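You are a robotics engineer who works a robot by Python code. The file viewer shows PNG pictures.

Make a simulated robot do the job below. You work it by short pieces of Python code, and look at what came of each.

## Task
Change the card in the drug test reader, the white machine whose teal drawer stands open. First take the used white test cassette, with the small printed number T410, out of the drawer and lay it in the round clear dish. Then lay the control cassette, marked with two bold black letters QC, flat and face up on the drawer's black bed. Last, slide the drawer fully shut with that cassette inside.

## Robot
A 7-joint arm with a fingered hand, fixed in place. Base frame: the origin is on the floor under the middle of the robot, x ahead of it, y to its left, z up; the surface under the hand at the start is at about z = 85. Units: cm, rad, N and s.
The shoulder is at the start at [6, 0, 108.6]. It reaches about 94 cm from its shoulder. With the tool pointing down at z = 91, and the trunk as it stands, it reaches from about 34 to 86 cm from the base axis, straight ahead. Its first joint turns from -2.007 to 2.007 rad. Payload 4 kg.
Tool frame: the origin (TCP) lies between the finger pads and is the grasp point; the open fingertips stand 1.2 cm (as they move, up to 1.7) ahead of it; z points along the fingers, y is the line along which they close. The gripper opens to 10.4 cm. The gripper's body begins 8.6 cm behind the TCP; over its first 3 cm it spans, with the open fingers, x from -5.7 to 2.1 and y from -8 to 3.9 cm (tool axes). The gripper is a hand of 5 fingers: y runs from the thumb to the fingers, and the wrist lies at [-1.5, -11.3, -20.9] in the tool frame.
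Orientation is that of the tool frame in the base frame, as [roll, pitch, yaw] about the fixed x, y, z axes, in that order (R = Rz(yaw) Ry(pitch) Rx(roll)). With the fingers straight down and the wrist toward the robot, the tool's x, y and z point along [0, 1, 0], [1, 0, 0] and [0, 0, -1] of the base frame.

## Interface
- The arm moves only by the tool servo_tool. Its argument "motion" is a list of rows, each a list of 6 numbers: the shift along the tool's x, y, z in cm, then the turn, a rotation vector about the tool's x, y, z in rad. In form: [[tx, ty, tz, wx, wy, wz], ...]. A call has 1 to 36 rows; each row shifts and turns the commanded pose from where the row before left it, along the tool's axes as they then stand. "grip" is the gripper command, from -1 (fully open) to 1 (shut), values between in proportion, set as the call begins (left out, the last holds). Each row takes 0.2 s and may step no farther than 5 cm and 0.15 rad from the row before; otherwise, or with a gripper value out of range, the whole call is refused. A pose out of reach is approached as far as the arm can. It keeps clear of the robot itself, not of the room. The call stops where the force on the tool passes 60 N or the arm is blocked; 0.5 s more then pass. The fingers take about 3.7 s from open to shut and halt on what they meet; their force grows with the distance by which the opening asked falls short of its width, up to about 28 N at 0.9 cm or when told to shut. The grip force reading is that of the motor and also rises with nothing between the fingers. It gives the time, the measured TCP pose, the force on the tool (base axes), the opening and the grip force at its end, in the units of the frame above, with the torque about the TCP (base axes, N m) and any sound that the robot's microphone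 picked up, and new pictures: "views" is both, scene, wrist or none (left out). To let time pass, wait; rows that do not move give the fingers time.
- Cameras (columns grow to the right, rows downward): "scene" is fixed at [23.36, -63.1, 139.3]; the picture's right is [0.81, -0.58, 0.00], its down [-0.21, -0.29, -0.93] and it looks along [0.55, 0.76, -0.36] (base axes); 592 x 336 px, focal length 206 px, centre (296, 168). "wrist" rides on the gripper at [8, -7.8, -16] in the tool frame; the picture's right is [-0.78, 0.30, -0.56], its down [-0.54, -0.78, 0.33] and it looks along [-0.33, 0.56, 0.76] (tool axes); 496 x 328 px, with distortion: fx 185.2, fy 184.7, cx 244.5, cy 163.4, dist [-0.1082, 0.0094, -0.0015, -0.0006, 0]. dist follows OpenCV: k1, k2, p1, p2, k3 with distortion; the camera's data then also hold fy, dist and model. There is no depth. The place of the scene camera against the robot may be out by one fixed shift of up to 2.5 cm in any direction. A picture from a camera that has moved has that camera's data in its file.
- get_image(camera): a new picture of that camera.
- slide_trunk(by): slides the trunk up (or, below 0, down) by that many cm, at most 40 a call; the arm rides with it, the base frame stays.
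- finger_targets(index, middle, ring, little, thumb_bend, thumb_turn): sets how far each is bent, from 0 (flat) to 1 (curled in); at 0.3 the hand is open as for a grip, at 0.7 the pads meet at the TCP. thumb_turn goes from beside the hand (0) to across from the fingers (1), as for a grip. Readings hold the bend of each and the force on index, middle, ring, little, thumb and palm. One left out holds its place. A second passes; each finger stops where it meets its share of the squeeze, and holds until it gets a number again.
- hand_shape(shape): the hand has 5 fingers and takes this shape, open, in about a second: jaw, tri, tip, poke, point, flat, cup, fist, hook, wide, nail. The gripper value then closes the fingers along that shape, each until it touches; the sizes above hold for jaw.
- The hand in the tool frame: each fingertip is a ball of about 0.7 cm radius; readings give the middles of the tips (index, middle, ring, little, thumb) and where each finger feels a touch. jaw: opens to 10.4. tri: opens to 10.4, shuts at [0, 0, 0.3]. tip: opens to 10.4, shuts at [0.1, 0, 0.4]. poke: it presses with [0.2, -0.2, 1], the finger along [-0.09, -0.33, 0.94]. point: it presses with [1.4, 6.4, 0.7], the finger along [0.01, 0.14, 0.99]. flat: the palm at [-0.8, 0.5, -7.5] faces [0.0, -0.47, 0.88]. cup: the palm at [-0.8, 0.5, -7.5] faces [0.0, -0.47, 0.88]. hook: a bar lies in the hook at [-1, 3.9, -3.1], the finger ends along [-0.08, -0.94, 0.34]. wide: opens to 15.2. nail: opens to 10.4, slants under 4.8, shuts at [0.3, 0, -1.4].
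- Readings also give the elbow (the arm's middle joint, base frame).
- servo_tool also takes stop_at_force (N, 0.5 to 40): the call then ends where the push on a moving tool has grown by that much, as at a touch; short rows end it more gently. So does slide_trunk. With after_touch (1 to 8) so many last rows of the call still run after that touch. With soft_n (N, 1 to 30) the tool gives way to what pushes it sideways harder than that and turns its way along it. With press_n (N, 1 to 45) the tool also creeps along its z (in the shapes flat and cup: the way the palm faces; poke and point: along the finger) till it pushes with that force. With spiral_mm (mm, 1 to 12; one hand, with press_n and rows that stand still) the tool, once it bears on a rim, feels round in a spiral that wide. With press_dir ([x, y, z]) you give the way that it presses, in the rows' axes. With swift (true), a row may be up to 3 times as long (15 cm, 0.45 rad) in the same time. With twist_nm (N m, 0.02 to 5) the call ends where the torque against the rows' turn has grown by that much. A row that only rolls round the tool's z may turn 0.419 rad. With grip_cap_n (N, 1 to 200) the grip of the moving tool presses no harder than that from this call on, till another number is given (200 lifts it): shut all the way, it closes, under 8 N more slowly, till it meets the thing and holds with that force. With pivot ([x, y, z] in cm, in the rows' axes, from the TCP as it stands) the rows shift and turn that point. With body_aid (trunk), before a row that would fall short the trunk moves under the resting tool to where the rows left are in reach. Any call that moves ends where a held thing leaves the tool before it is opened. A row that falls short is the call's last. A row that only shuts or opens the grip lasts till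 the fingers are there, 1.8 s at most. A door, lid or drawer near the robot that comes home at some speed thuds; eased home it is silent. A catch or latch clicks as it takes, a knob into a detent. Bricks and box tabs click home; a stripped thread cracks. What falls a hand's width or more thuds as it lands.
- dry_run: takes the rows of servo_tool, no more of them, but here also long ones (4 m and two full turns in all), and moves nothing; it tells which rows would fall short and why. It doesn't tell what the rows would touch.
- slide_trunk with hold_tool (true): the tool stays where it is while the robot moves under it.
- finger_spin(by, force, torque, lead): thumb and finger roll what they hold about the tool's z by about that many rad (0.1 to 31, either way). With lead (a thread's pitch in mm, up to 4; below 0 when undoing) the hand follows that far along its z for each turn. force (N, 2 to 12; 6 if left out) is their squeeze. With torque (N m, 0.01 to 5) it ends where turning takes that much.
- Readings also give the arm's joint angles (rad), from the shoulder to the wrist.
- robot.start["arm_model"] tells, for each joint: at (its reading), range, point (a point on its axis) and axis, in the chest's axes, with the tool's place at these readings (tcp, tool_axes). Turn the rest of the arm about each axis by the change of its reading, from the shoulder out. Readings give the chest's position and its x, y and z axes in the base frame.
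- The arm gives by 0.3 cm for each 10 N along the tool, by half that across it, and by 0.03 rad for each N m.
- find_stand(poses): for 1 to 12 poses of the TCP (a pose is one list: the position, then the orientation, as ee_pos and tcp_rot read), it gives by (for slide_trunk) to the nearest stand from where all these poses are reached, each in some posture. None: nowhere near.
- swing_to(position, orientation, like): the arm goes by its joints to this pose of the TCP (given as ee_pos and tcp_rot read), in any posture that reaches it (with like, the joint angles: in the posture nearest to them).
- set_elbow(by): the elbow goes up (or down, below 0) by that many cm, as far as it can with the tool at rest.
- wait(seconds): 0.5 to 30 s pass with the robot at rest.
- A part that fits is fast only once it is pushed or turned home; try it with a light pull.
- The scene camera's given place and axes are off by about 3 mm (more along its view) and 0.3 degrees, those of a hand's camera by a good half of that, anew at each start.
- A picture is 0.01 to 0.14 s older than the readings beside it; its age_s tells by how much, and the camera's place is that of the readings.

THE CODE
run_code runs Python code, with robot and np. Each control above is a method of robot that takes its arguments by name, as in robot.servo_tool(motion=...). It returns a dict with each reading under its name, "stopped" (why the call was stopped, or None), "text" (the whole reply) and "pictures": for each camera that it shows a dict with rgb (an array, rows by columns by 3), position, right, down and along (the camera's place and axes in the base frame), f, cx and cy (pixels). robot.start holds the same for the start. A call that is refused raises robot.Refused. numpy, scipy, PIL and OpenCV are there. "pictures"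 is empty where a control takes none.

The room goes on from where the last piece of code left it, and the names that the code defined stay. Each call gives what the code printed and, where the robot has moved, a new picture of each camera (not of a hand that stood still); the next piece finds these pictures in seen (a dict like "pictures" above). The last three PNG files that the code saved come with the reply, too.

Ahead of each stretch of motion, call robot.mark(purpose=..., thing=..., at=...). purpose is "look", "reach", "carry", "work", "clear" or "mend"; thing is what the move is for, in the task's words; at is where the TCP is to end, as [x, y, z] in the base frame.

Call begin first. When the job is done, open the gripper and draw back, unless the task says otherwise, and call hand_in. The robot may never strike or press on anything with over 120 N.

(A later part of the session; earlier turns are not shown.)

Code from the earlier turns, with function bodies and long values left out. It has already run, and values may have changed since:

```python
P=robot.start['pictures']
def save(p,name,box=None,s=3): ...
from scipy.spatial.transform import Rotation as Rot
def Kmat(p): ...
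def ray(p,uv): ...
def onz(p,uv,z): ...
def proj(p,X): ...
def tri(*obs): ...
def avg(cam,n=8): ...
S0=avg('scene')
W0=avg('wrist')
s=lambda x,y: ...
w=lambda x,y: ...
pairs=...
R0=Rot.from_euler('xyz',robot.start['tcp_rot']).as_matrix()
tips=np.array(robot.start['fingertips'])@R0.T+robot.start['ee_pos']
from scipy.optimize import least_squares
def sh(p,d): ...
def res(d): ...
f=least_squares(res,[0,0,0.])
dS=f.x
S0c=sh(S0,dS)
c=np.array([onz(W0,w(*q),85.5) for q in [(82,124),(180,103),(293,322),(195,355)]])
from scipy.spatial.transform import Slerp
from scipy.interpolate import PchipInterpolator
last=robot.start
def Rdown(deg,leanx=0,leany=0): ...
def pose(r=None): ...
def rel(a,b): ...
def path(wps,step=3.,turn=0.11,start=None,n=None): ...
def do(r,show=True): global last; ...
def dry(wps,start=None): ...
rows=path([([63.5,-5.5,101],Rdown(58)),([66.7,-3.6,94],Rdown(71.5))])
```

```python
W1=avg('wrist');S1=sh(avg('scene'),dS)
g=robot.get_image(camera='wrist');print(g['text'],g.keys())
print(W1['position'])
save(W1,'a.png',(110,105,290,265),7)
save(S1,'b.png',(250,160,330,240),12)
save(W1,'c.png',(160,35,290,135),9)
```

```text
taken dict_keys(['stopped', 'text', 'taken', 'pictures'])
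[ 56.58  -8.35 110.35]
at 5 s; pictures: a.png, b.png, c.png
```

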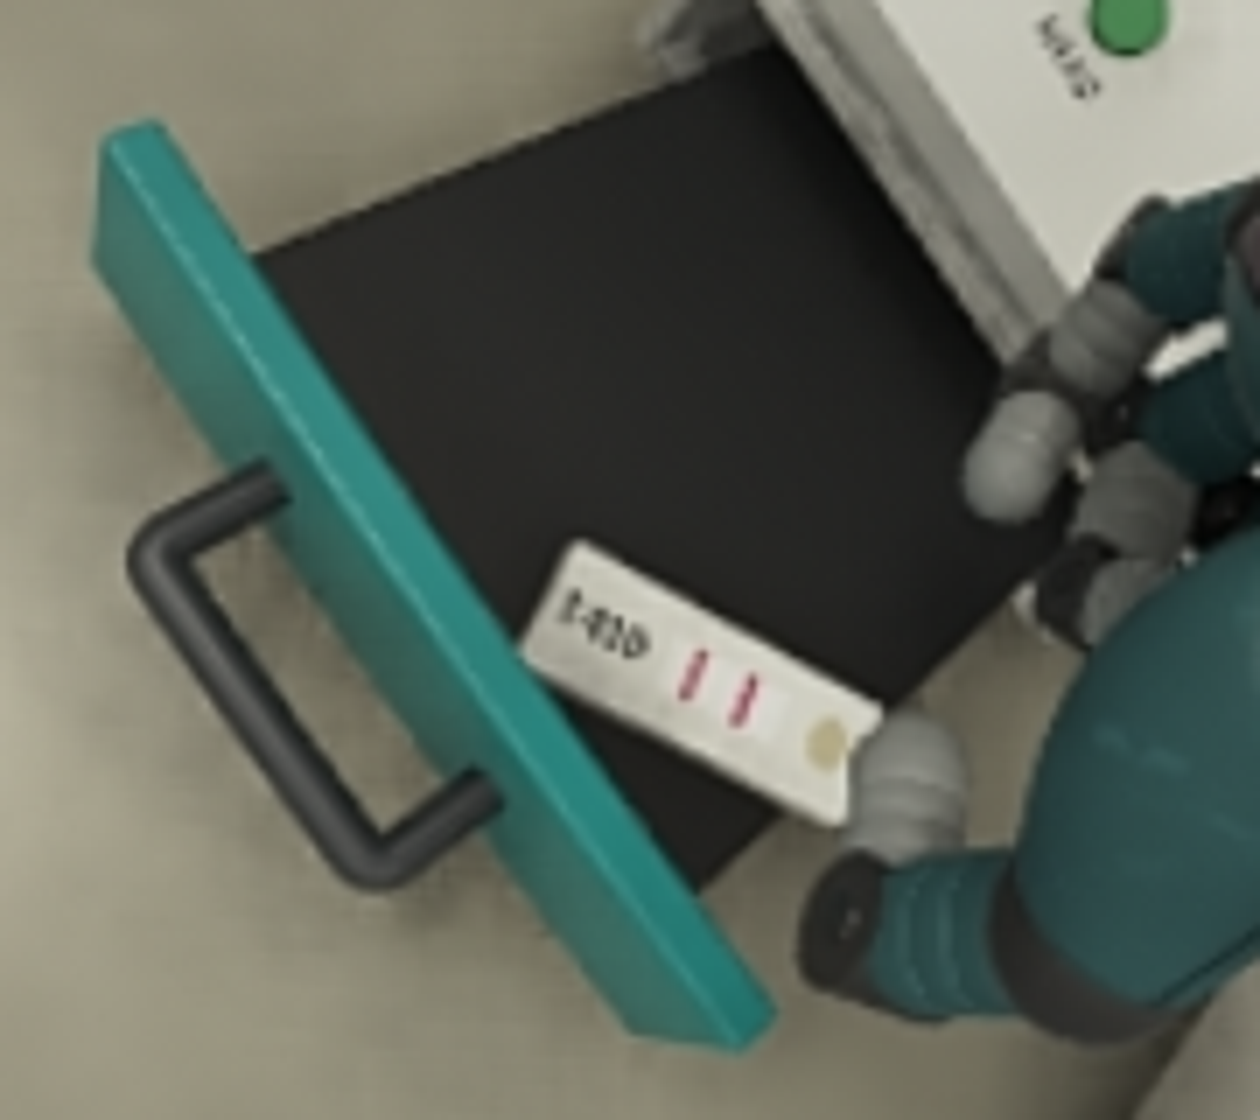

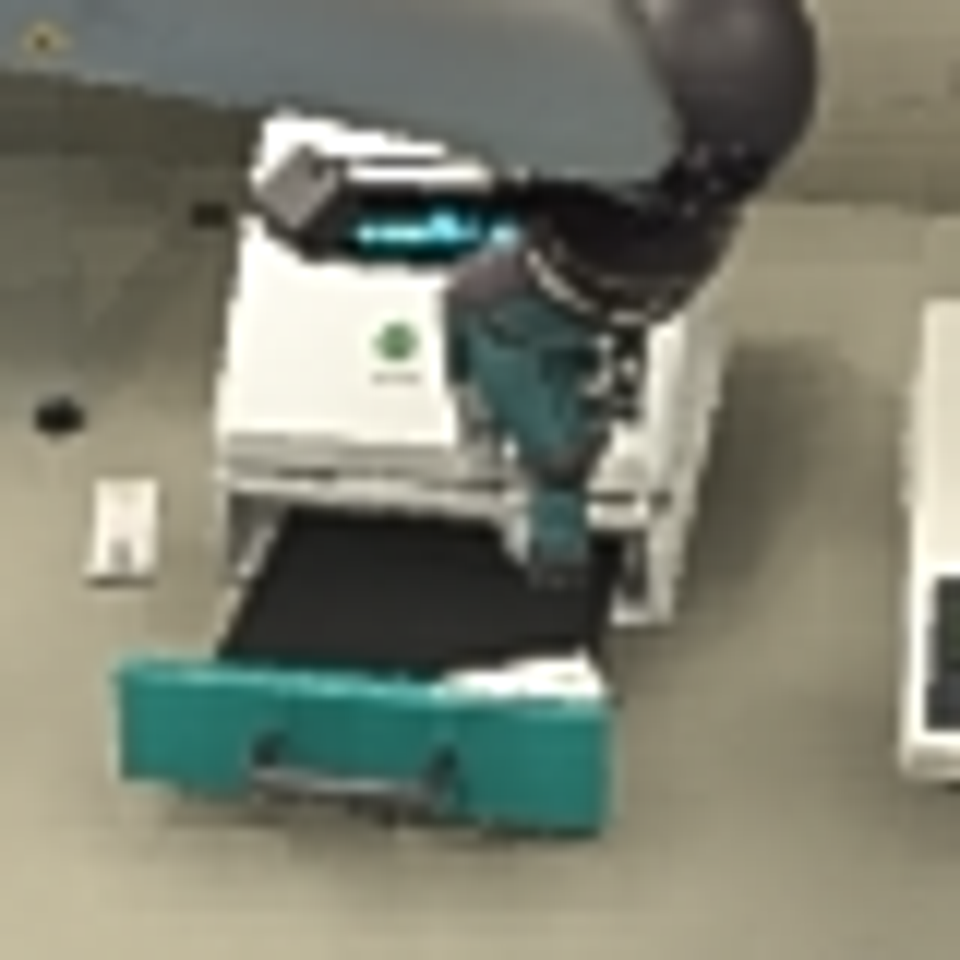

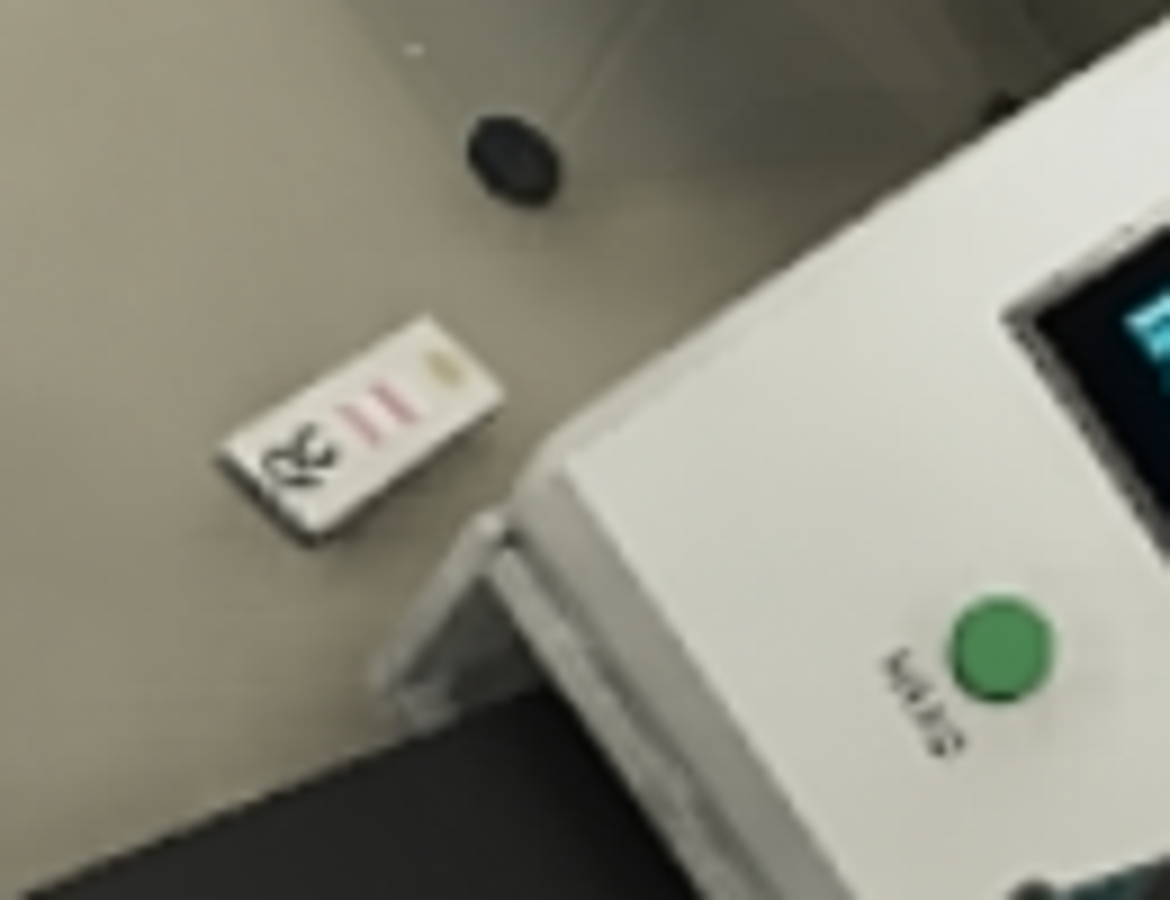

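```python
a1=lambda x,y:(110+x/7,105+y/7)
c1=lambda x,y:(160+x/9,35+y/9)
pp={'T_A':(w(900,605),a1(577,535)),'T_well':(w(1103,521),a1(827,742)),'T_C':(w(1153,541),a1(838,832)),'T_l1':(w(1022,580),a1(693,675)),'T_l2':(w(1056,560),a1(745,700)),
'fTL':(w(555,770),a1(105,140)),'fTLi':(w(552,733),a1(157,118)),'fTR':(w(1255,655),a1(741,1056)),'fTRi':(w(1243,630),a1(779,1017)),'fBL':(w(555,828),a1(92,262)),'fBR':(w(1200,717),a1(632,1035)),
'hLc':(w(828,845),a1(152,558)),'hRc':(w(1062,803),a1(375,865)),
'green':(w(749,22),c1(1002,648)),'Q1':(w(82,124),c1(428,314)),'Q2':(w(180,103),c1(507,392)),'Q3':(w(293,322),c1(315,533)),'Q4':(w(195,355),c1(220,447)),'Qwell':(w(145,140),c1(443,368)),'foot':((391/8,592/8),c1(514,161))}
for k,(a,b) in pp.items(): print(k,*tri((W0,a),(W1,b)))
def tool_from_cam(p):
    # tool pose from camera pose
    C=np.stack([p['right'],p['down'],p['along']],1);R=C@Ct.T;return np.array(p['position'])-R@ct,R
Ct=R0.T@np.stack([P['wrist'][k] for k in ('right','down','along')],1);ct=R0.T@(P['wrist']['position']-np.array(robot.start['ee_pos']))
print(ct);p1,R1=tool_from_cam(W1);print(p1,Rot.from_matrix(R1).as_euler('xyz'))
tp=np.array(last['fingertips'])@R1.T+p1
print((proj(W1,tp)-[110,105])*7,(proj(S1,tp)-[250,160])*12)
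# thumb joint in tool plane
for uv,x in [((848,918),1.0),((905,770),0.2),((800,945),1.0),((930,1020),0.2),((1020,380),0.9),((1135,235),1.2)]:
    o,d=ray(W1,a1(*uv));o=R1.T@(o-p1);d=R1.T@d;print(uv,o+d*(x-o[0])/d[0])
for z in (88.2,88.6):
    c=np.array([onz(W1,a1(*q),z) for q in [(577,535),(886,711),(838,832),(517,657)]]);print(c,c.mean(0),np.linalg.norm(c-np.roll(c,1,0),axis=1))
for q in [(255,256),(775,45),(1030,570),(700,890)]: print('bed',onz(W1,a1(*q),88))
for q in [(512,262),(1030,258),(1145,640),(608,722)]: print('bed0',onz(W0,w(*q),88))
```

```text
T_A [62.96 -1.15 88.88] [0.02 0.02]
T_well [67.93 -4.16 89.56] [0.09 0.09]
T_C [68.78 -5.6  88.71] [0.12 0.12]
T_l1 [65.35 -3.28 89.1 ] [0.04 0.04]
T_l2 [66.12 -3.7  89.67] [0.02 0.02]
fTL [54.26  2.47 90.89] [0.05 0.05]
fTLi [54.84  2.94 91.17] [0.04 0.04]
fTR [65.49 -9.27 92.1 ] [0.12 0.12]
fTRi [66.69 -8.78 90.86] [0.09 0.09]
fBL [54.26  2.36 86.8 ] [0.06 0.06]
fBR [65.45 -9.29 87.8 ] [0.03 0.03]
hLc [56.52 -3.05 89.02] [0.04 0.04]
hRc [60.48 -7.11 89.29] [0.05 0.05]
green [69.66  8.8  96.29] [0.1 0.1]
Q1 [63.03 21.98 86.28] [0.13 0.13]
Q2 [65.01 20.81 86.32] [0.11 0.11]
Q3 [61.74 14.84 86.25] [0.11 0.11]
Q4 [59.67 15.88 86.23] [0.09 0.09]
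Qwell [63.58 20.62 86.31] [0.15 0.15]
foot [64.38 28.93 85.95] [0.14 0.14]
[  8.12  -7.8  -15.99]
[66.71 -3.59 94.31] [-3.14 -0.    2.82]
[[1007.76  486.23]
 [1174.04  639.62]
 [1316.15  706.06]
 [1410.41  750.88]
 [ 913.34  788.54]] [[481.72 468.36]
 [534.37 417.53]
 [584.44 391.39]
 [618.32 374.28]
 [523.14 535.84]]
(848, 918) [ 1.   -4.58 -2.5 ]
(905, 770) [ 0.2  -2.19 -1.16]
(800, 945) [ 1.   -4.89 -1.57]
(930, 1020) [ 0.2  -5.42 -3.51]
(1020, 380) [ 0.9   3.72 -2.  ]
(1135, 235) [ 1.2   5.05 -4.5 ]
[[63.14 -0.94 88.2 ]
 [69.85 -3.13 88.2 ]
 [68.94 -5.58 88.2 ]
 [62.43 -3.33 88.2 ]] [66.09 -3.25 88.2 ] [2.5  7.06 2.61 6.89]
[[63.03 -1.08 88.6 ]
 [69.61 -3.23 88.6 ]
 [68.72 -5.63 88.6 ]
 [62.32 -3.42 88.6 ]] [65.92 -3.34 88.6 ] [2.45 6.93 2.57 6.77]
bed [56.72  2.73 88.  ]
bed [65.95 11.9  88.  ]
bed [73.56  0.63 88.  ]
bed [66.34 -6.85 88.  ]
bed0 [65.68 11.59 88.  ]
bed0 [75.21  1.87 88.  ]
bed0 [66.49 -6.86 88.  ]
bed0 [56.77  2.74 88.  ]
at 5 s; pictures: none, as the robot has not moved
```

```python
robot.mark(purpose='reach',thing='used test cassette T410',at=[67.1,-3.7,89.1])
do(robot.hand_shape(shape='tri'),False)
print(last['ee_pos'],last['fingertips'])
rows=path([([67.1,-3.7,92.3],Rdown(71.5))],n=12)
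r=do(robot.servo_tool(motion=rows,grip=0.37))
W2=avg('wrist');S2=sh(avg('scene'),dS)
save(W2,'a.png',(110,105,290,265),7)
save(S2,'b.png',(250,160,330,240),12)
```

```text
[66.44, -3.69, 94.18] [[0.82, 5.89, 0.32], [-0.91, 5.28, 0.55], [-2.55, -0.65, -5.55], [-3.7, -0.8, -6.09], [0.1, -5.89, 0.08]]
clock: 8.9
ee_pos: [67.32, -3.59, 92.22]
tcp_rot: [-3.139, 0.001, 2.817]
wrist_force: [0.5, -0.7, 0.1]
wrist_torque: [-0.01, 0.0, 0.0]
gripper_width: 3.27
finger_force: 0.1
shape: tri
bend: [0.57, 0.57, 0.95, 0.96, 0.57, 1.0]
finger forces: [0.1, 0.0, 0.0, 0.1, 0.0, 0.0]
fingertips: [[0.91, 2.32, 0.36], [-0.81, 2.36, 0.3], [-2.5, -0.71, -5.52], [-3.6, -0.81, -6.16], [0.07, -2.42, 0.34]]
joint angles: [0.454, 1.018, 0.431, 1.028, 0.311, 1.093, -1.614]
elbow: [32.58, -13.26, 126.91]
joints allow a turn about the tool's z of: [3.665, -0.873]
trunk travel left (down, up): [-66.6, 32.4]
chest position: [0.27, 0.05, 108.56]
chest axes: [[1.0, 0.0, -0.0021], [0.0, 1.0, 0.0], [0.0021, 0.0, 1.0]]
at 9 s; pictures: scene, wrist, a.png, b.png
```

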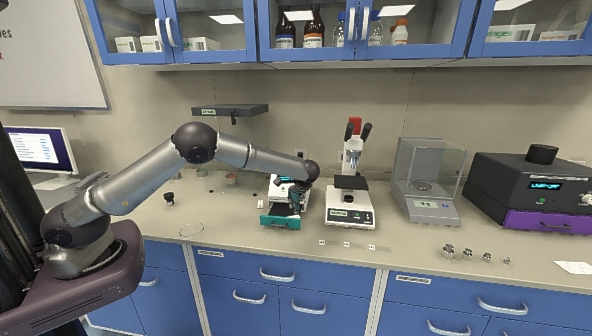

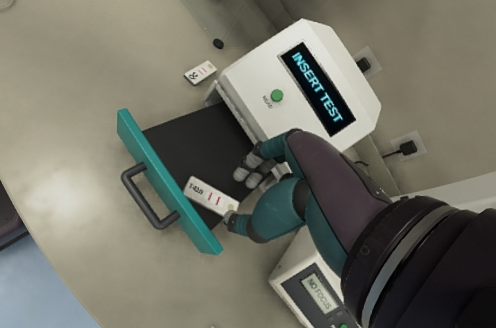

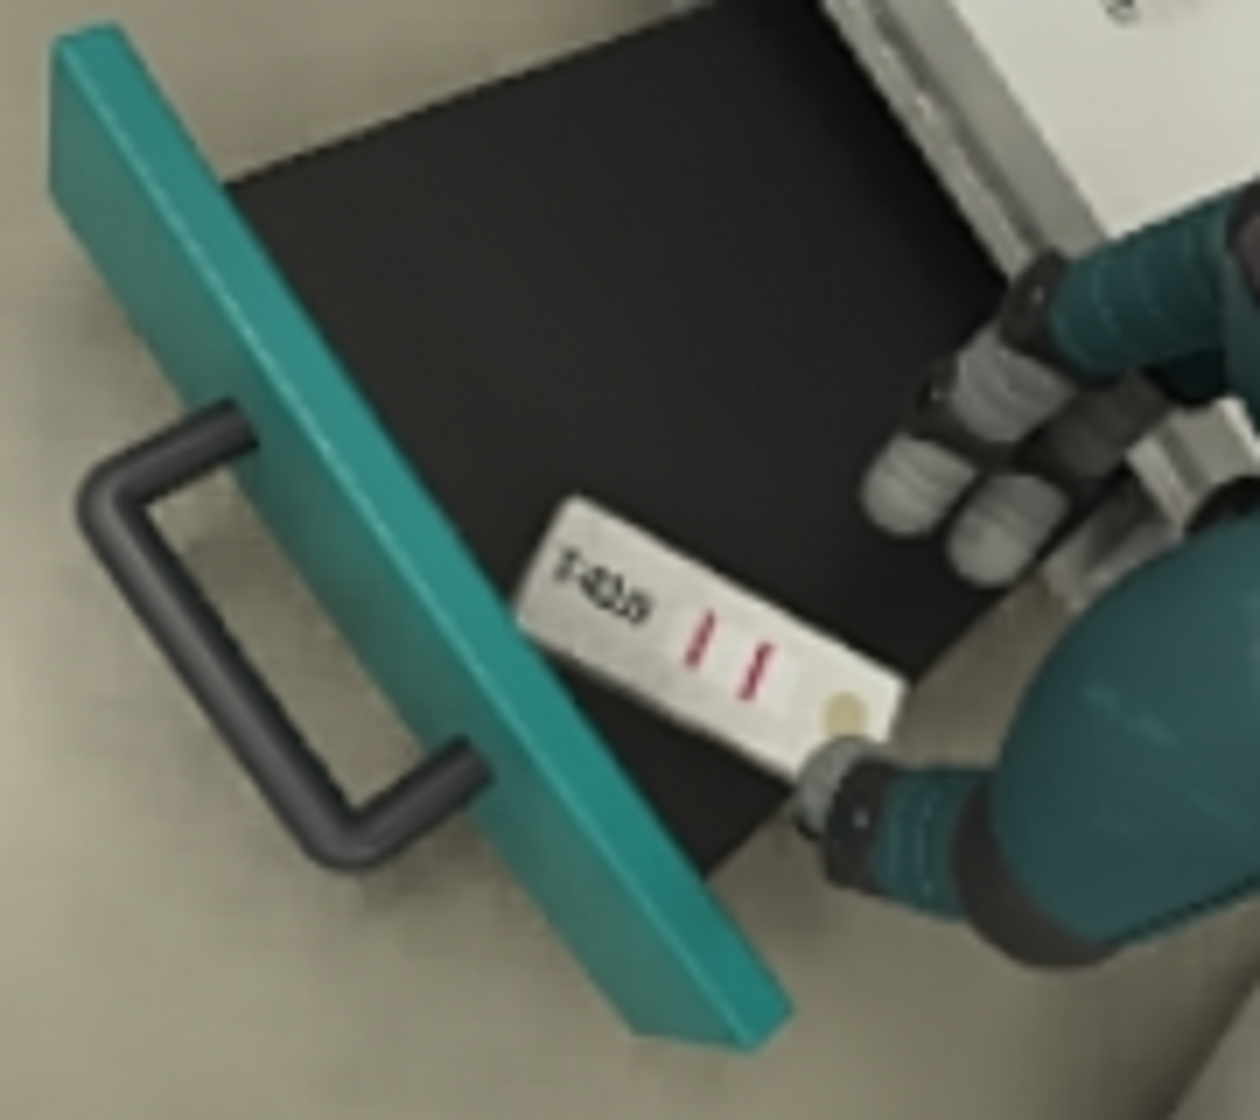

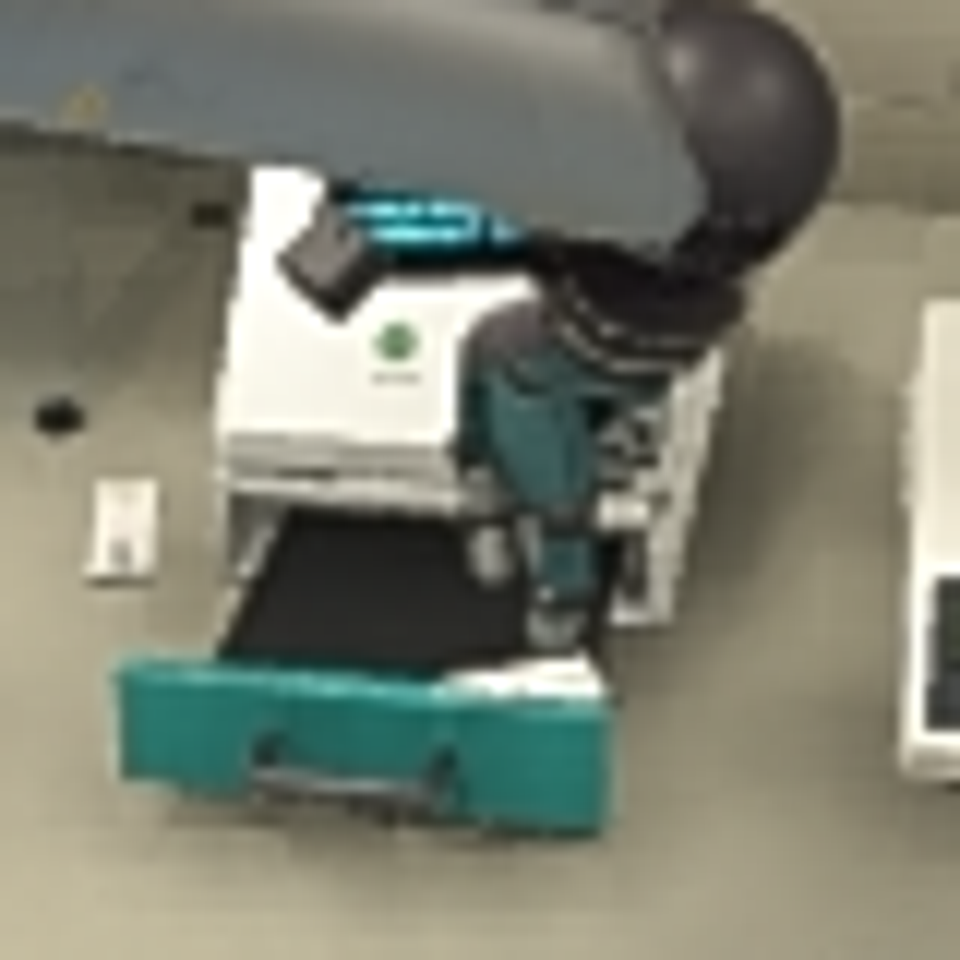

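```python
p2,R2=tool_from_cam(W2);print(p2)
tp2=np.array(last['fingertips'])@R2.T+p2
print((proj(W2,tp2)-[110,105])*7,(proj(S2,tp2)-[250,160])*12)
for uv,x in [((860,818),0.95),((835,882),0.9),((930,912),0.1)]:
    o,d=ray(W2,a1(*uv));o=R2.T@(o-p2);d=R2.T@d;print(uv,o+d*(x-o[0])/d[0])
obs={k:[('W0',a),('W1',b)] for k,(a,b) in pp.items()}
for k,q in {'T_A':(570,490),'T_well':(845,714),'T_l1':(699,640),'T_l2':(757,672),'fTL':(55,40),'fTLi':(117,20),'fTR':(753,1055),'fTRi':(795,1013),'fBL':(48,190),'fBR':(635,1032),'hLc':(105,503),'hRc':(354,845)}.items(): obs[k].append(('W2',a1(*q)))
obs['T_B']=[('W0',w(1103,476)),('W2',a1(908,684)),('S',s(805,515))]
for k,j in {'green':'green','fTL':'frontTL','fTR':'frontTR','fBL':'frontBL','fBR':'frontBR','foot':'foot'}.items(): obs[k].append(('S',pairs[j][0]))
for k in ['b1','b2','slide1','slide2']: obs[k]=[('S',pairs[k][0]),('W0',pairs[k][1])]
for k,q in {'Q1':(195,298),'Q2':(272,300),'Q3':(266,421),'Q4':(185,418),'hLc':(392,668),'hRc':(622,692)}.items(): obs[k].append(('S',s(*q)))
cams={'W0':W0,'W1':W1,'W2':W2,'S':S0}
known=[(tp2[0],'W2',a1(905,492)),(tp2[1],'W2',a1(990,543)),(tp[0],'W1',a1(1008,478)),(tp2[4],'S',(250+548/12,160+625/12)),(tp2[0],'S',(250+492/12,160+565/12)),(tips[4],'S',(150+487/5,130+262/5))]
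def adj(p,x):
    q=dict(p);C=np.stack([p['right'],p['down'],p['along']],1)
    if 'dist' in p: q['position']=p['position']+C@x[0:3];C=C@Rot.from_rotvec(x[3:6]).as_matrix()
    else: q['position']=S0['position']+x[6:9];C=C@Rot.from_rotvec(x[9:12]).as_matrix()
    q['right'],q['down'],q['along']=C.T;return q
groups=[['T_A','T_B','T_C','T_well','T_l1','T_l2'],['fTL','fTLi','fTR','fTRi'],['fBL','fBR'],['hLc','hRc'],['Q1','Q2','Q3','Q4','Qwell'],['slide1','slide2','foot']]
zk={}
def bundle():
    keys=list(obs)
    def res(x):
        c={k:adj(p,x) for k,p in cams.items()};X=dict(zip(keys,x[12:].reshape(-1,3)));r=[]
        for k in keys:
            for n,uv in obs[k]: r+=list((proj(c[n],X[k])[0]-uv)/0.4)
        for Y,n,uv in known: r+=list((proj(c[n],Y)[0]-uv)/0.6)
        for g in groups:
            z=np.array([X[k][2] for k in g]);r+=list((z-z.mean())/0.08)
        for k,z in zk.items(): r.append((X[k][2]-z)/0.1)
        return np.r_[r,x[:3]/0.15,x[3:6]/0.004,x[6:9]/2,x[9:12]/0.005]
    x0=np.r_[np.zeros(6),dS,np.zeros(3)]
    x0=np.r_[x0,np.concatenate([tri(*[(adj(cams[n],x0),uv) for n,uv in obs[k]])[0] for k in keys])]
    f=least_squares(res,x0,loss='soft_l1');print('rms',np.sqrt(np.mean(f.fun**2)),f.x[:3],f.x[3:6]*1000,f.x[6:9],f.x[9:12]*1000)
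    return f.x[:12],dict(zip(keys,f.x[12:].reshape(-1,3)))
cal,X=bundle()
for k,v in X.items(): print(k,v,'tool',R2.T@(v-p2))
```

```text
[67.5  -3.77 92.23]
[[ 906.27  499.48]
 [ 992.13  550.21]
 [1310.85  708.93]
 [1409.91  747.17]
 [ 850.36  801.26]] [[486.41 563.59]
 [532.25 553.95]
 [605.3  443.34]
 [636.98 423.41]
 [548.32 629.97]]
(860, 818) [ 0.95 -3.27 -1.86]
(835, 882) [ 0.9  -4.07 -1.69]
(930, 912) [ 0.1  -4.15 -2.68]
rms 0.5939521125968787 [ 0.    0.03 -0.05] [-4.56 -0.17 -2.11] [ 1.24 -0.88 -0.61] [3.58 1.46 1.23]
T_A [63.04 -1.24 88.43] tool [5.03 1.01 3.81]
T_well [68.44 -4.18 88.45] tool [-1.03 -0.06  3.78]
T_C [68.83 -5.75 88.44] tool [-1.89 -1.43  3.8 ]
T_l1 [65.58 -3.34 88.44] tool [ 1.95 -0.18  3.8 ]
T_l2 [66.67 -3.7  88.45] tool [ 0.8  -0.17  3.78]
fTL [54.21  2.44 90.53] tool [14.57  1.7   1.71]
fTLi [54.82  3.02 90.58] tool [14.18  2.45  1.65]
fTR [66.16 -9.61 90.57] tool [-0.58 -5.95  1.69]
fTRi [66.77 -9.02 90.55] tool [-0.97 -5.2   1.7 ]
fBL [54.2   2.37 86.19] tool [14.55  1.66  6.05]
fBR [66.09 -9.58 86.17] tool [-0.51 -5.92  6.09]
hLc [56.52 -3.14 88.54] tool [10.61 -2.85  3.72]
hRc [60.69 -7.22 88.54] tool [ 5.36 -5.4   3.72]
green [69.63  8.73 96.13] tool [ 1.93 12.52 -3.96]
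Q1 [63.04 22.11 85.85] tool [12.4  23.18  6.28]
Q2 [65.07 20.95 85.85] tool [10.11 22.72  6.29]
Q3 [61.75 14.9  85.83] tool [11.35 15.93  6.34]
Q4 [59.65 15.95 85.82] tool [13.68 16.26  6.34]
Qwell [63.61 20.75 85.85] tool [11.43 22.07  6.29]
foot [64.48 29.27 85.32] tool [13.3  30.43  6.78]
T_B [69.69 -3.48 88.46] tool [-1.99  0.99  3.76]
b1 [74.21  4.7  95.62] tool [-3.69 10.15 -3.44]
b2 [75.48  3.23 95.79] tool [-5.36  9.16 -3.61]
slide1 [ 68.63 -19.46  85.29] tool [ -6.04 -14.49   7.  ]
slide2 [ 75.28 -25.48  85.27] tool [-14.26 -18.1    7.03]
at 9 s; pictures: none, as the robot has not moved
```

```python
rows=[[0.05,-0.03,0.5,0,0,0]]*2+[[0,0,0.5,0,0,0]]*3+[[0,0,0.2,0,0,0]]*2+[[0,0,0.1,0,0,0]]*9
r=do(robot.servo_tool(motion=rows,stop_at_force=2))
W3=avg('wrist',4);print(tool_from_cam(W3)[0])
save(W3,'a.png',(150,105,310,255),7)
```

```text
clock: 12.4
ee_pos: [67.19, -3.61, 88.86]
tcp_rot: [-3.139, 0.001, 2.817]
wrist_force: [-0.3, 0.1, 0.5]
wrist_torque: [0.03, 0.0, -0.02]
gripper_width: 3.27
finger_force: 0.1
shape: tri
bend: [0.57, 0.57, 0.95, 0.96, 0.57, 1.0]
finger forces: [0.1, 0.0, 0.0, 0.1, 0.1, 0.0]
fingertips: [[0.91, 2.32, 0.36], [-0.81, 2.36, 0.3], [-2.5, -0.71, -5.52], [-3.6, -0.81, -6.16], [0.07, -2.42, 0.34]]
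joint angles: [0.459, 1.068, 0.435, 1.045, 0.309, 1.038, -1.651]
elbow: [33.31, -13.79, 125.35]
joints allow a turn about the tool's z of: [3.665, -0.873]
trunk travel left (down, up): [-66.7, 32.3]
chest position: [0.27, 0.05, 108.56]
chest axes: [[1.0, 0.0, -0.0021], [0.0, 1.0, 0.0], [0.0021, 0.0, 1.0]]
stopped in row 15: the force on the tool changed by as much as was asked; the commanded pose now lies on the row's line, as far along as the tool got
[67.32 -3.73 88.93]
at 12 s; pictures: scene, wrist, a.png
```

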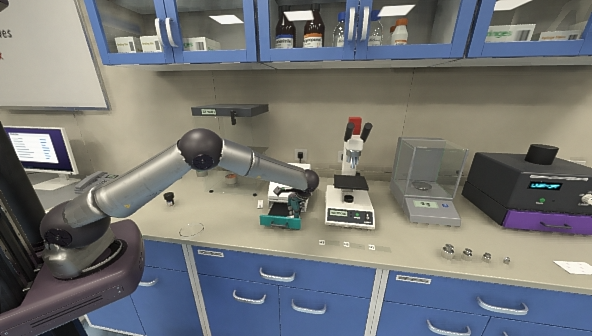

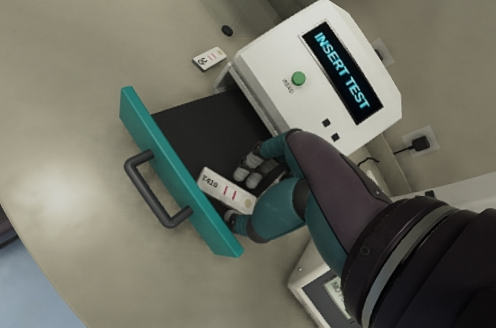

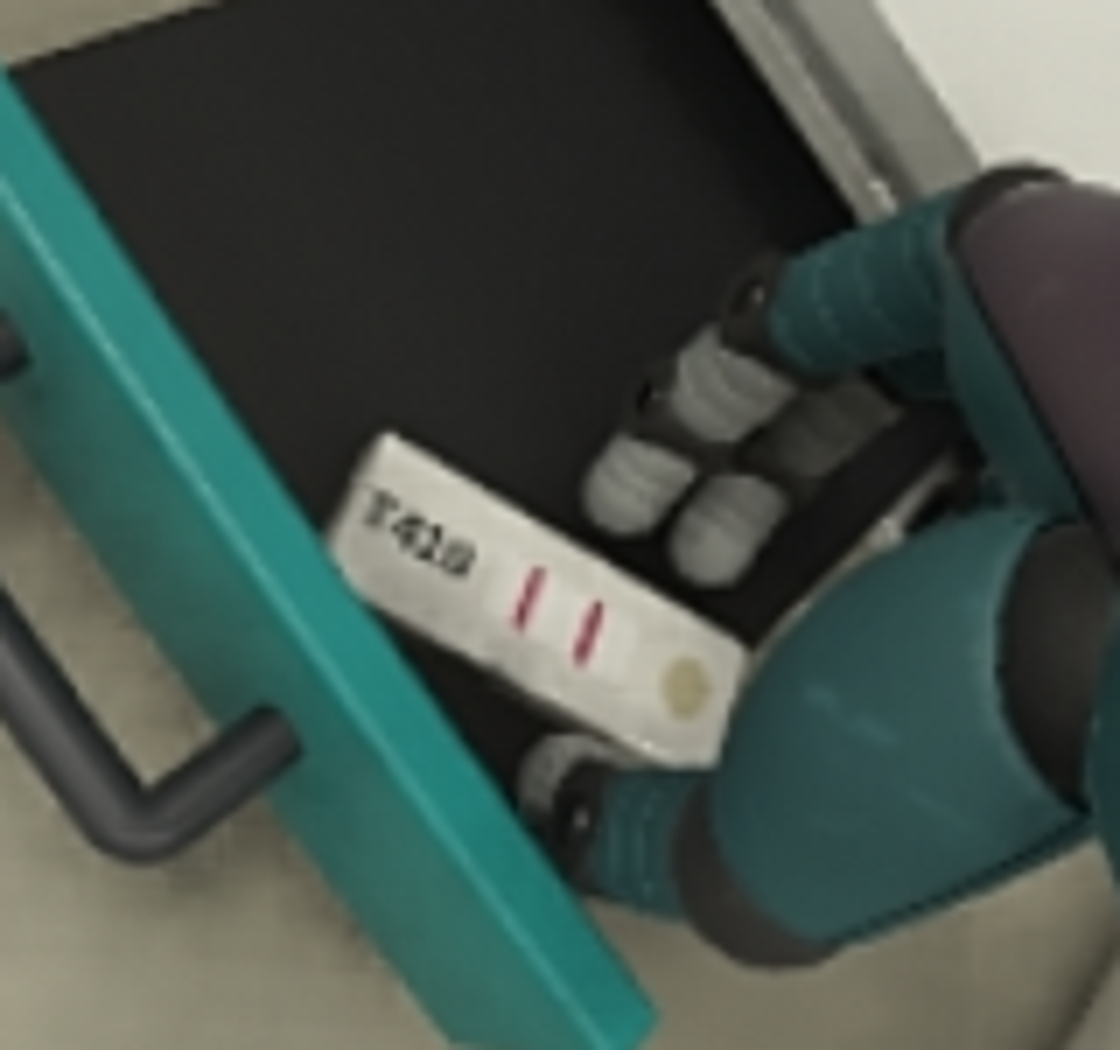

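```python
Z=[0,0,0,0,0,0]
r=do(robot.servo_tool(motion=[Z]*7,grip=1,grip_cap_n=5,press_n=1.5))
W3b=avg('wrist',4);print(tool_from_cam(W3b)[0])
save(W3b,'a.png',(150,105,310,255),7)
```

```text
clock: 14.9
ee_pos: [67.31, -3.59, 88.89]
tcp_rot: [-3.139, 0.001, 2.817]
wrist_force: [0.4, 1.5, 1.9]
mean force: [0.68, 0.24, 2.01]
wrist_torque: [0.0, 0.02, -0.01]
gripper_width: 1.74
finger_force: 4.9
shape: tri
bend: [0.62, 0.62, 1.0, 1.0, 0.62, 1.0]
finger forces: [3.7, 2.9, 0.0, 0.0, 5.9, 0.1]
fingertips: [[0.91, 1.67, 0.5], [-0.78, 1.77, 0.43], [-2.47, -0.44, -6.38], [-3.65, -0.64, -6.88], [-0.08, -1.89, 0.31]]
touch: [[0.82, 1.08, 0.52], [-0.95, 1.19, 0.51], -, -, [-0.04, -1.44, 0.54]]
joint angles: [0.457, 1.068, 0.435, 1.044, 0.307, 1.038, -1.649]
elbow: [33.31, -13.79, 125.35]
joints allow a turn about the tool's z of: [3.665, -0.873]
trunk travel left (down, up): [-66.7, 32.3]
chest position: [0.26, 0.05, 108.56]
chest axes: [[1.0, 0.0, -0.002], [0.0, 1.0, 0.0], [0.002, 0.0, 1.0]]
[67.39 -3.7  88.96]
at 15 s; pictures: scene, wrist, a.png
```

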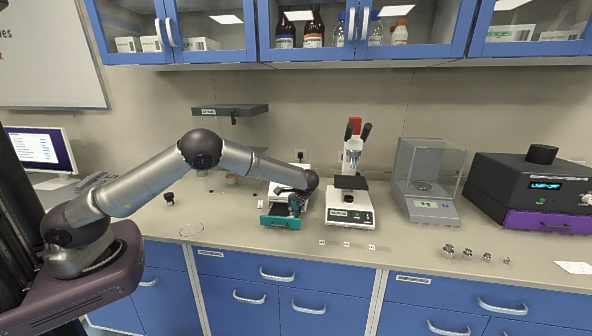

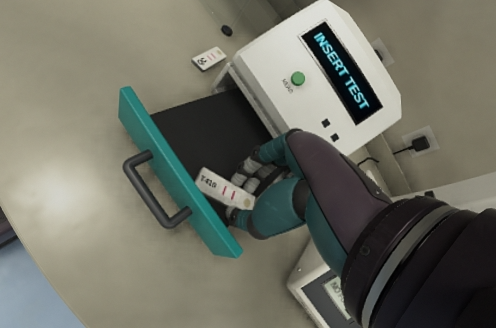

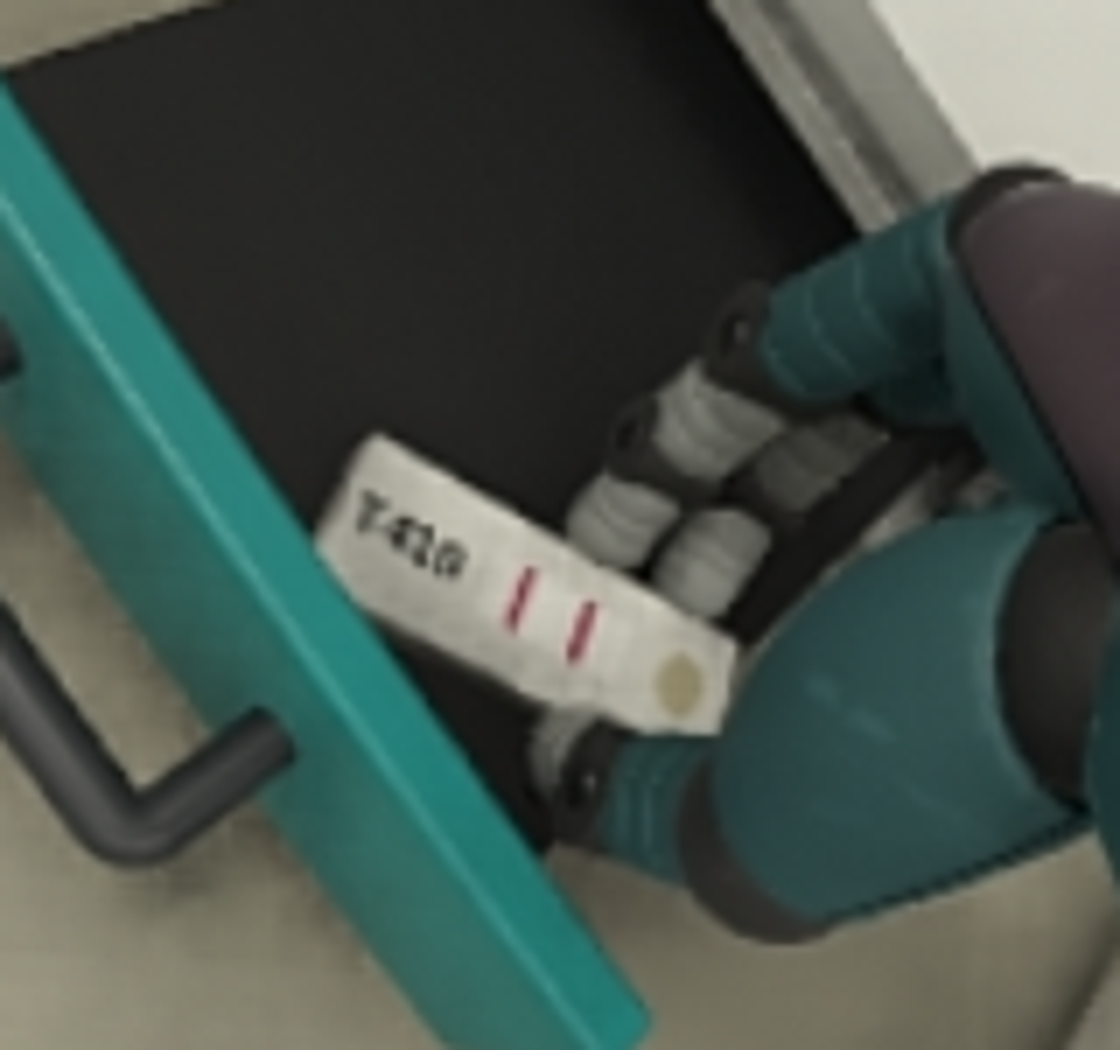

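```python
robot.mark(purpose='carry',thing='used test cassette T410',at=[31.8,15,86.5])
r=do(robot.servo_tool(motion=[[0,0,-0.4,0,0,0],[0,0.05,-0.7,0,0,0]]+[[0,0.1,-0.8,0,0,0]]*4))
W4=avg('wrist',6);print(tool_from_cam(W4)[0])
save(W4,'a.png',(150,105,310,255),7)
save(W1,'b.png',(0,0,50,50),16)
Sc=adj(S0,cal)
for z in (86.3,86.8):
    pts=np.array([onz(Sc,(160+uv[0]/15,205+uv[1]/15),z) for uv in [(290,415),(320,462),(400,472),(500,455),(600,405),(655,350),(610,275),(428,293),(322,350)]])
    f=least_squares(lambda c:np.linalg.norm(pts[:,:2]-c[:2],axis=1)-c[2],[30,15,4.5]);print(z,f.x,onz(adj(W0,cal),(1.5,238),z))
print('bottle',onz(Sc,(170,205),85.3))
```

```text
clock: 16.6
ee_pos: [67.35, -3.22, 93.19]
tcp_rot: [3.138, -0.001, 2.818]
wrist_force: [0.2, 0.4, 0.4]
wrist_torque: [0.0, 0.0, -0.02]
gripper_width: 1.7
finger_force: 4.3
shape: tri
bend: [0.63, 0.62, 1.0, 1.0, 0.62, 1.0]
finger forces: [3.1, 2.5, 0.0, 0.1, 5.1, 0.0]
fingertips: [[0.91, 1.67, 0.5], [-0.78, 1.77, 0.43], [-2.47, -0.44, -6.38], [-3.65, -0.64, -6.88], [0.07, -2.0, 0.27]]
touch: [[0.77, 1.09, 0.49], [-0.87, 1.1, 0.52], -, -, [0.01, -1.41, 0.57]]
joint angles: [0.456, 1.005, 0.443, 1.03, 0.311, 1.098, -1.604]
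elbow: [32.56, -13.14, 127.3]
joints allow a turn about the tool's z of: [3.665, -0.873]
trunk travel left (down, up): [-66.7, 32.3]
chest position: [0.26, 0.05, 108.56]
chest axes: [[1.0, 0.0, -0.0021], [0.0, 1.0, 0.0], [0.0021, 0.0, 1.0]]
[67.55 -3.15 93.08]
86.3 [30.69 15.85  4.38] [33.58 12.51 86.3 ]
86.8 [30.63 15.08  4.34] [33.69 12.32 86.8 ]
bottle [25.9 44.3 85.3]
at 17 s; pictures: scene, wrist, a.png, b.png
```

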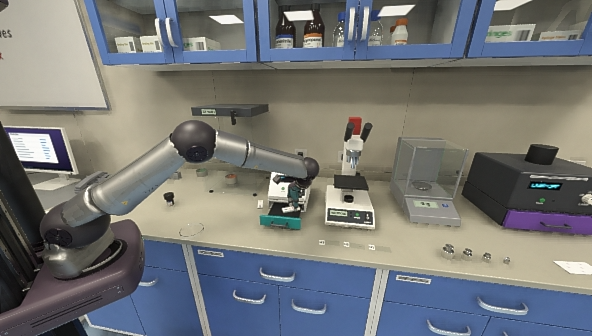

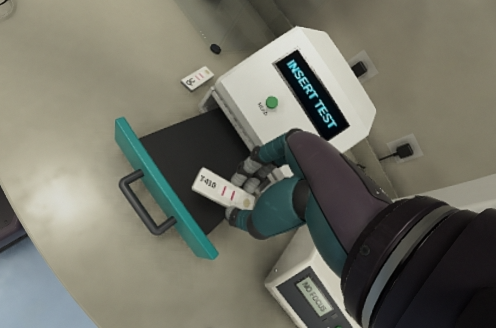

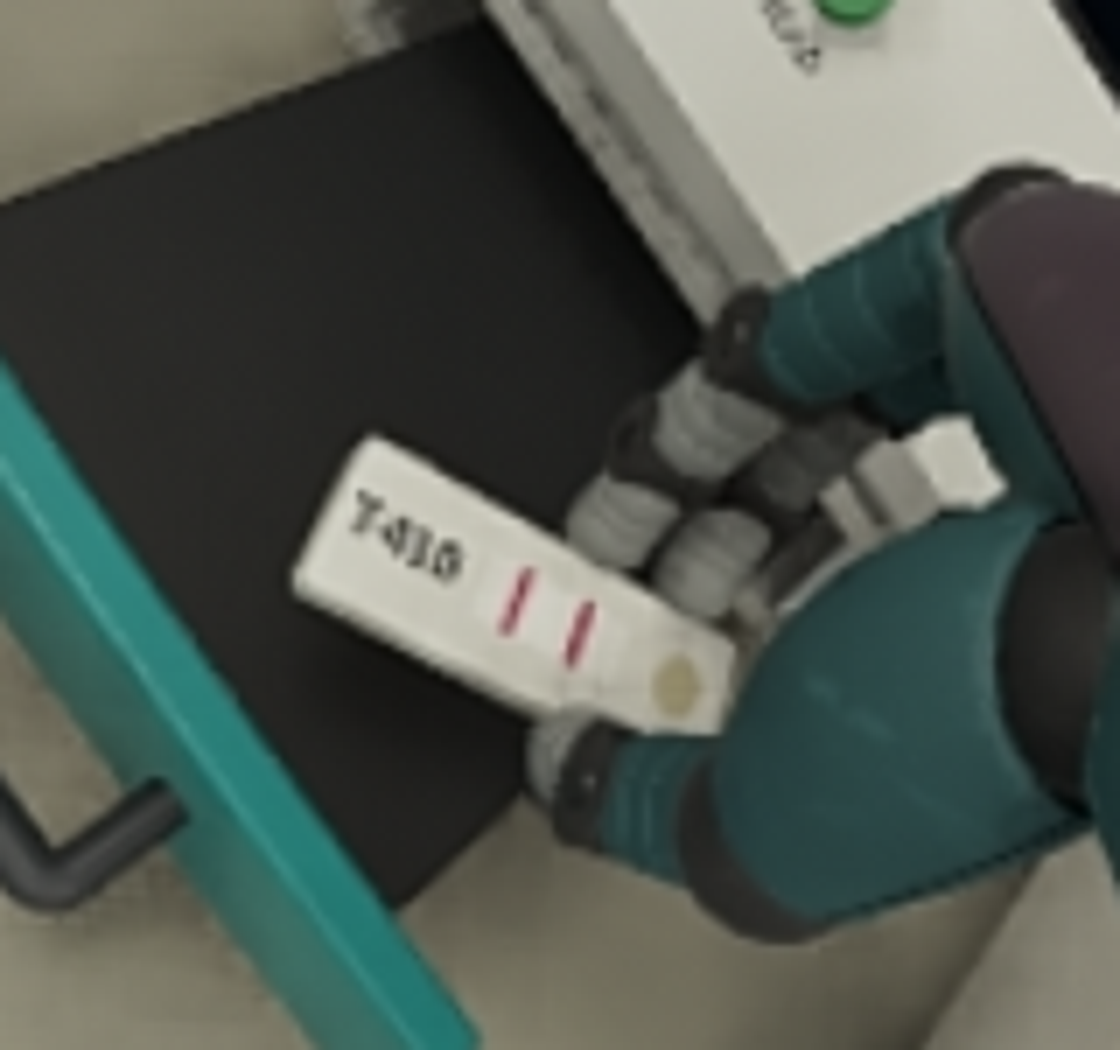

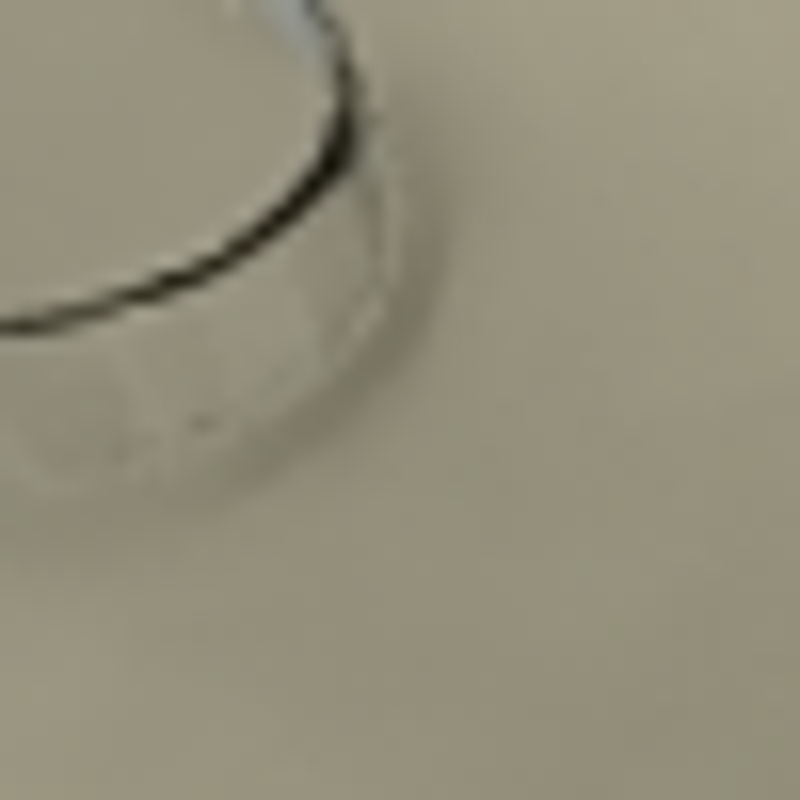

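```python
def now():
    return tool_from_cam(robot.get_image(camera='wrist')['pictures']['wrist'])
robot.mark(purpose='carry',thing='used test cassette T410',at=[32.2,14.8,86.6])
rows=path([([58,1.5,95],Rdown(71.5)),([38,12,93.5],Rdown(71.5)),([32.2,14.8,91],Rdown(71.5))],step=2.5);print(len(rows))
d=robot.dry_run(motion=rows)['text'];print(d)
if d.startswith('every row'):
    r=do(robot.servo_tool(motion=rows))
    W5=avg('wrist',6);print(tool_from_cam(W5)[0]);S5=avg('scene',6)
    save(W5,'a.png',(140,125,300,275),7)
    save(S5,'b.png',(150,180,230,250),12)
```

```text
19
every row is in reach
fingertips at the last pose, as now bent (base frame): [[31.8, 16.5, 90.3], [33.5, 16.1, 90.4], [34.4, 13.5, 97.2], [35.5, 12.9, 97.7], [31.6, 12.8, 90.5]]
clock: 21.1
ee_pos: [32.2, 14.82, 90.83]
tcp_rot: [-3.137, 0.002, 2.824]
wrist_force: [0.2, -0.1, 0.8]
wrist_torque: [-0.01, 0.0, 0.02]
gripper_width: 1.68
finger_force: 4.8
shape: tri
bend: [0.62, 0.62, 1.0, 1.0, 0.63, 1.0]
finger forces: [3.4, 2.4, 0.0, 0.1, 5.4, 0.0]
fingertips: [[0.91, 1.67, 0.5], [-0.77, 1.61, 0.42], [-2.47, -0.44, -6.38], [-3.74, -0.6, -6.85], [0.08, -1.9, 0.32]]
touch: [[0.94, 1.09, 0.44], [-0.94, 1.1, 0.49], -, -, [0.14, -1.49, 0.61]]
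joint angles: [0.757, 0.386, 0.979, 2.424, 0.93, 0.314, -1.986]
elbow: [15.64, -9.01, 141.05]
joints allow a turn about the tool's z of: [6.283, -3.491]
trunk travel left (down, up): [-66.7, 32.3]
chest position: [0.04, -0.0, 108.69]
chest axes: [[1.0, 0.0, -0.0008], [0.0, 1.0, -0.0005], [0.0008, 0.0005, 1.0]]
[32.52 14.65 90.77]
at 21 s; pictures: scene, wrist, a.png, b.png
```

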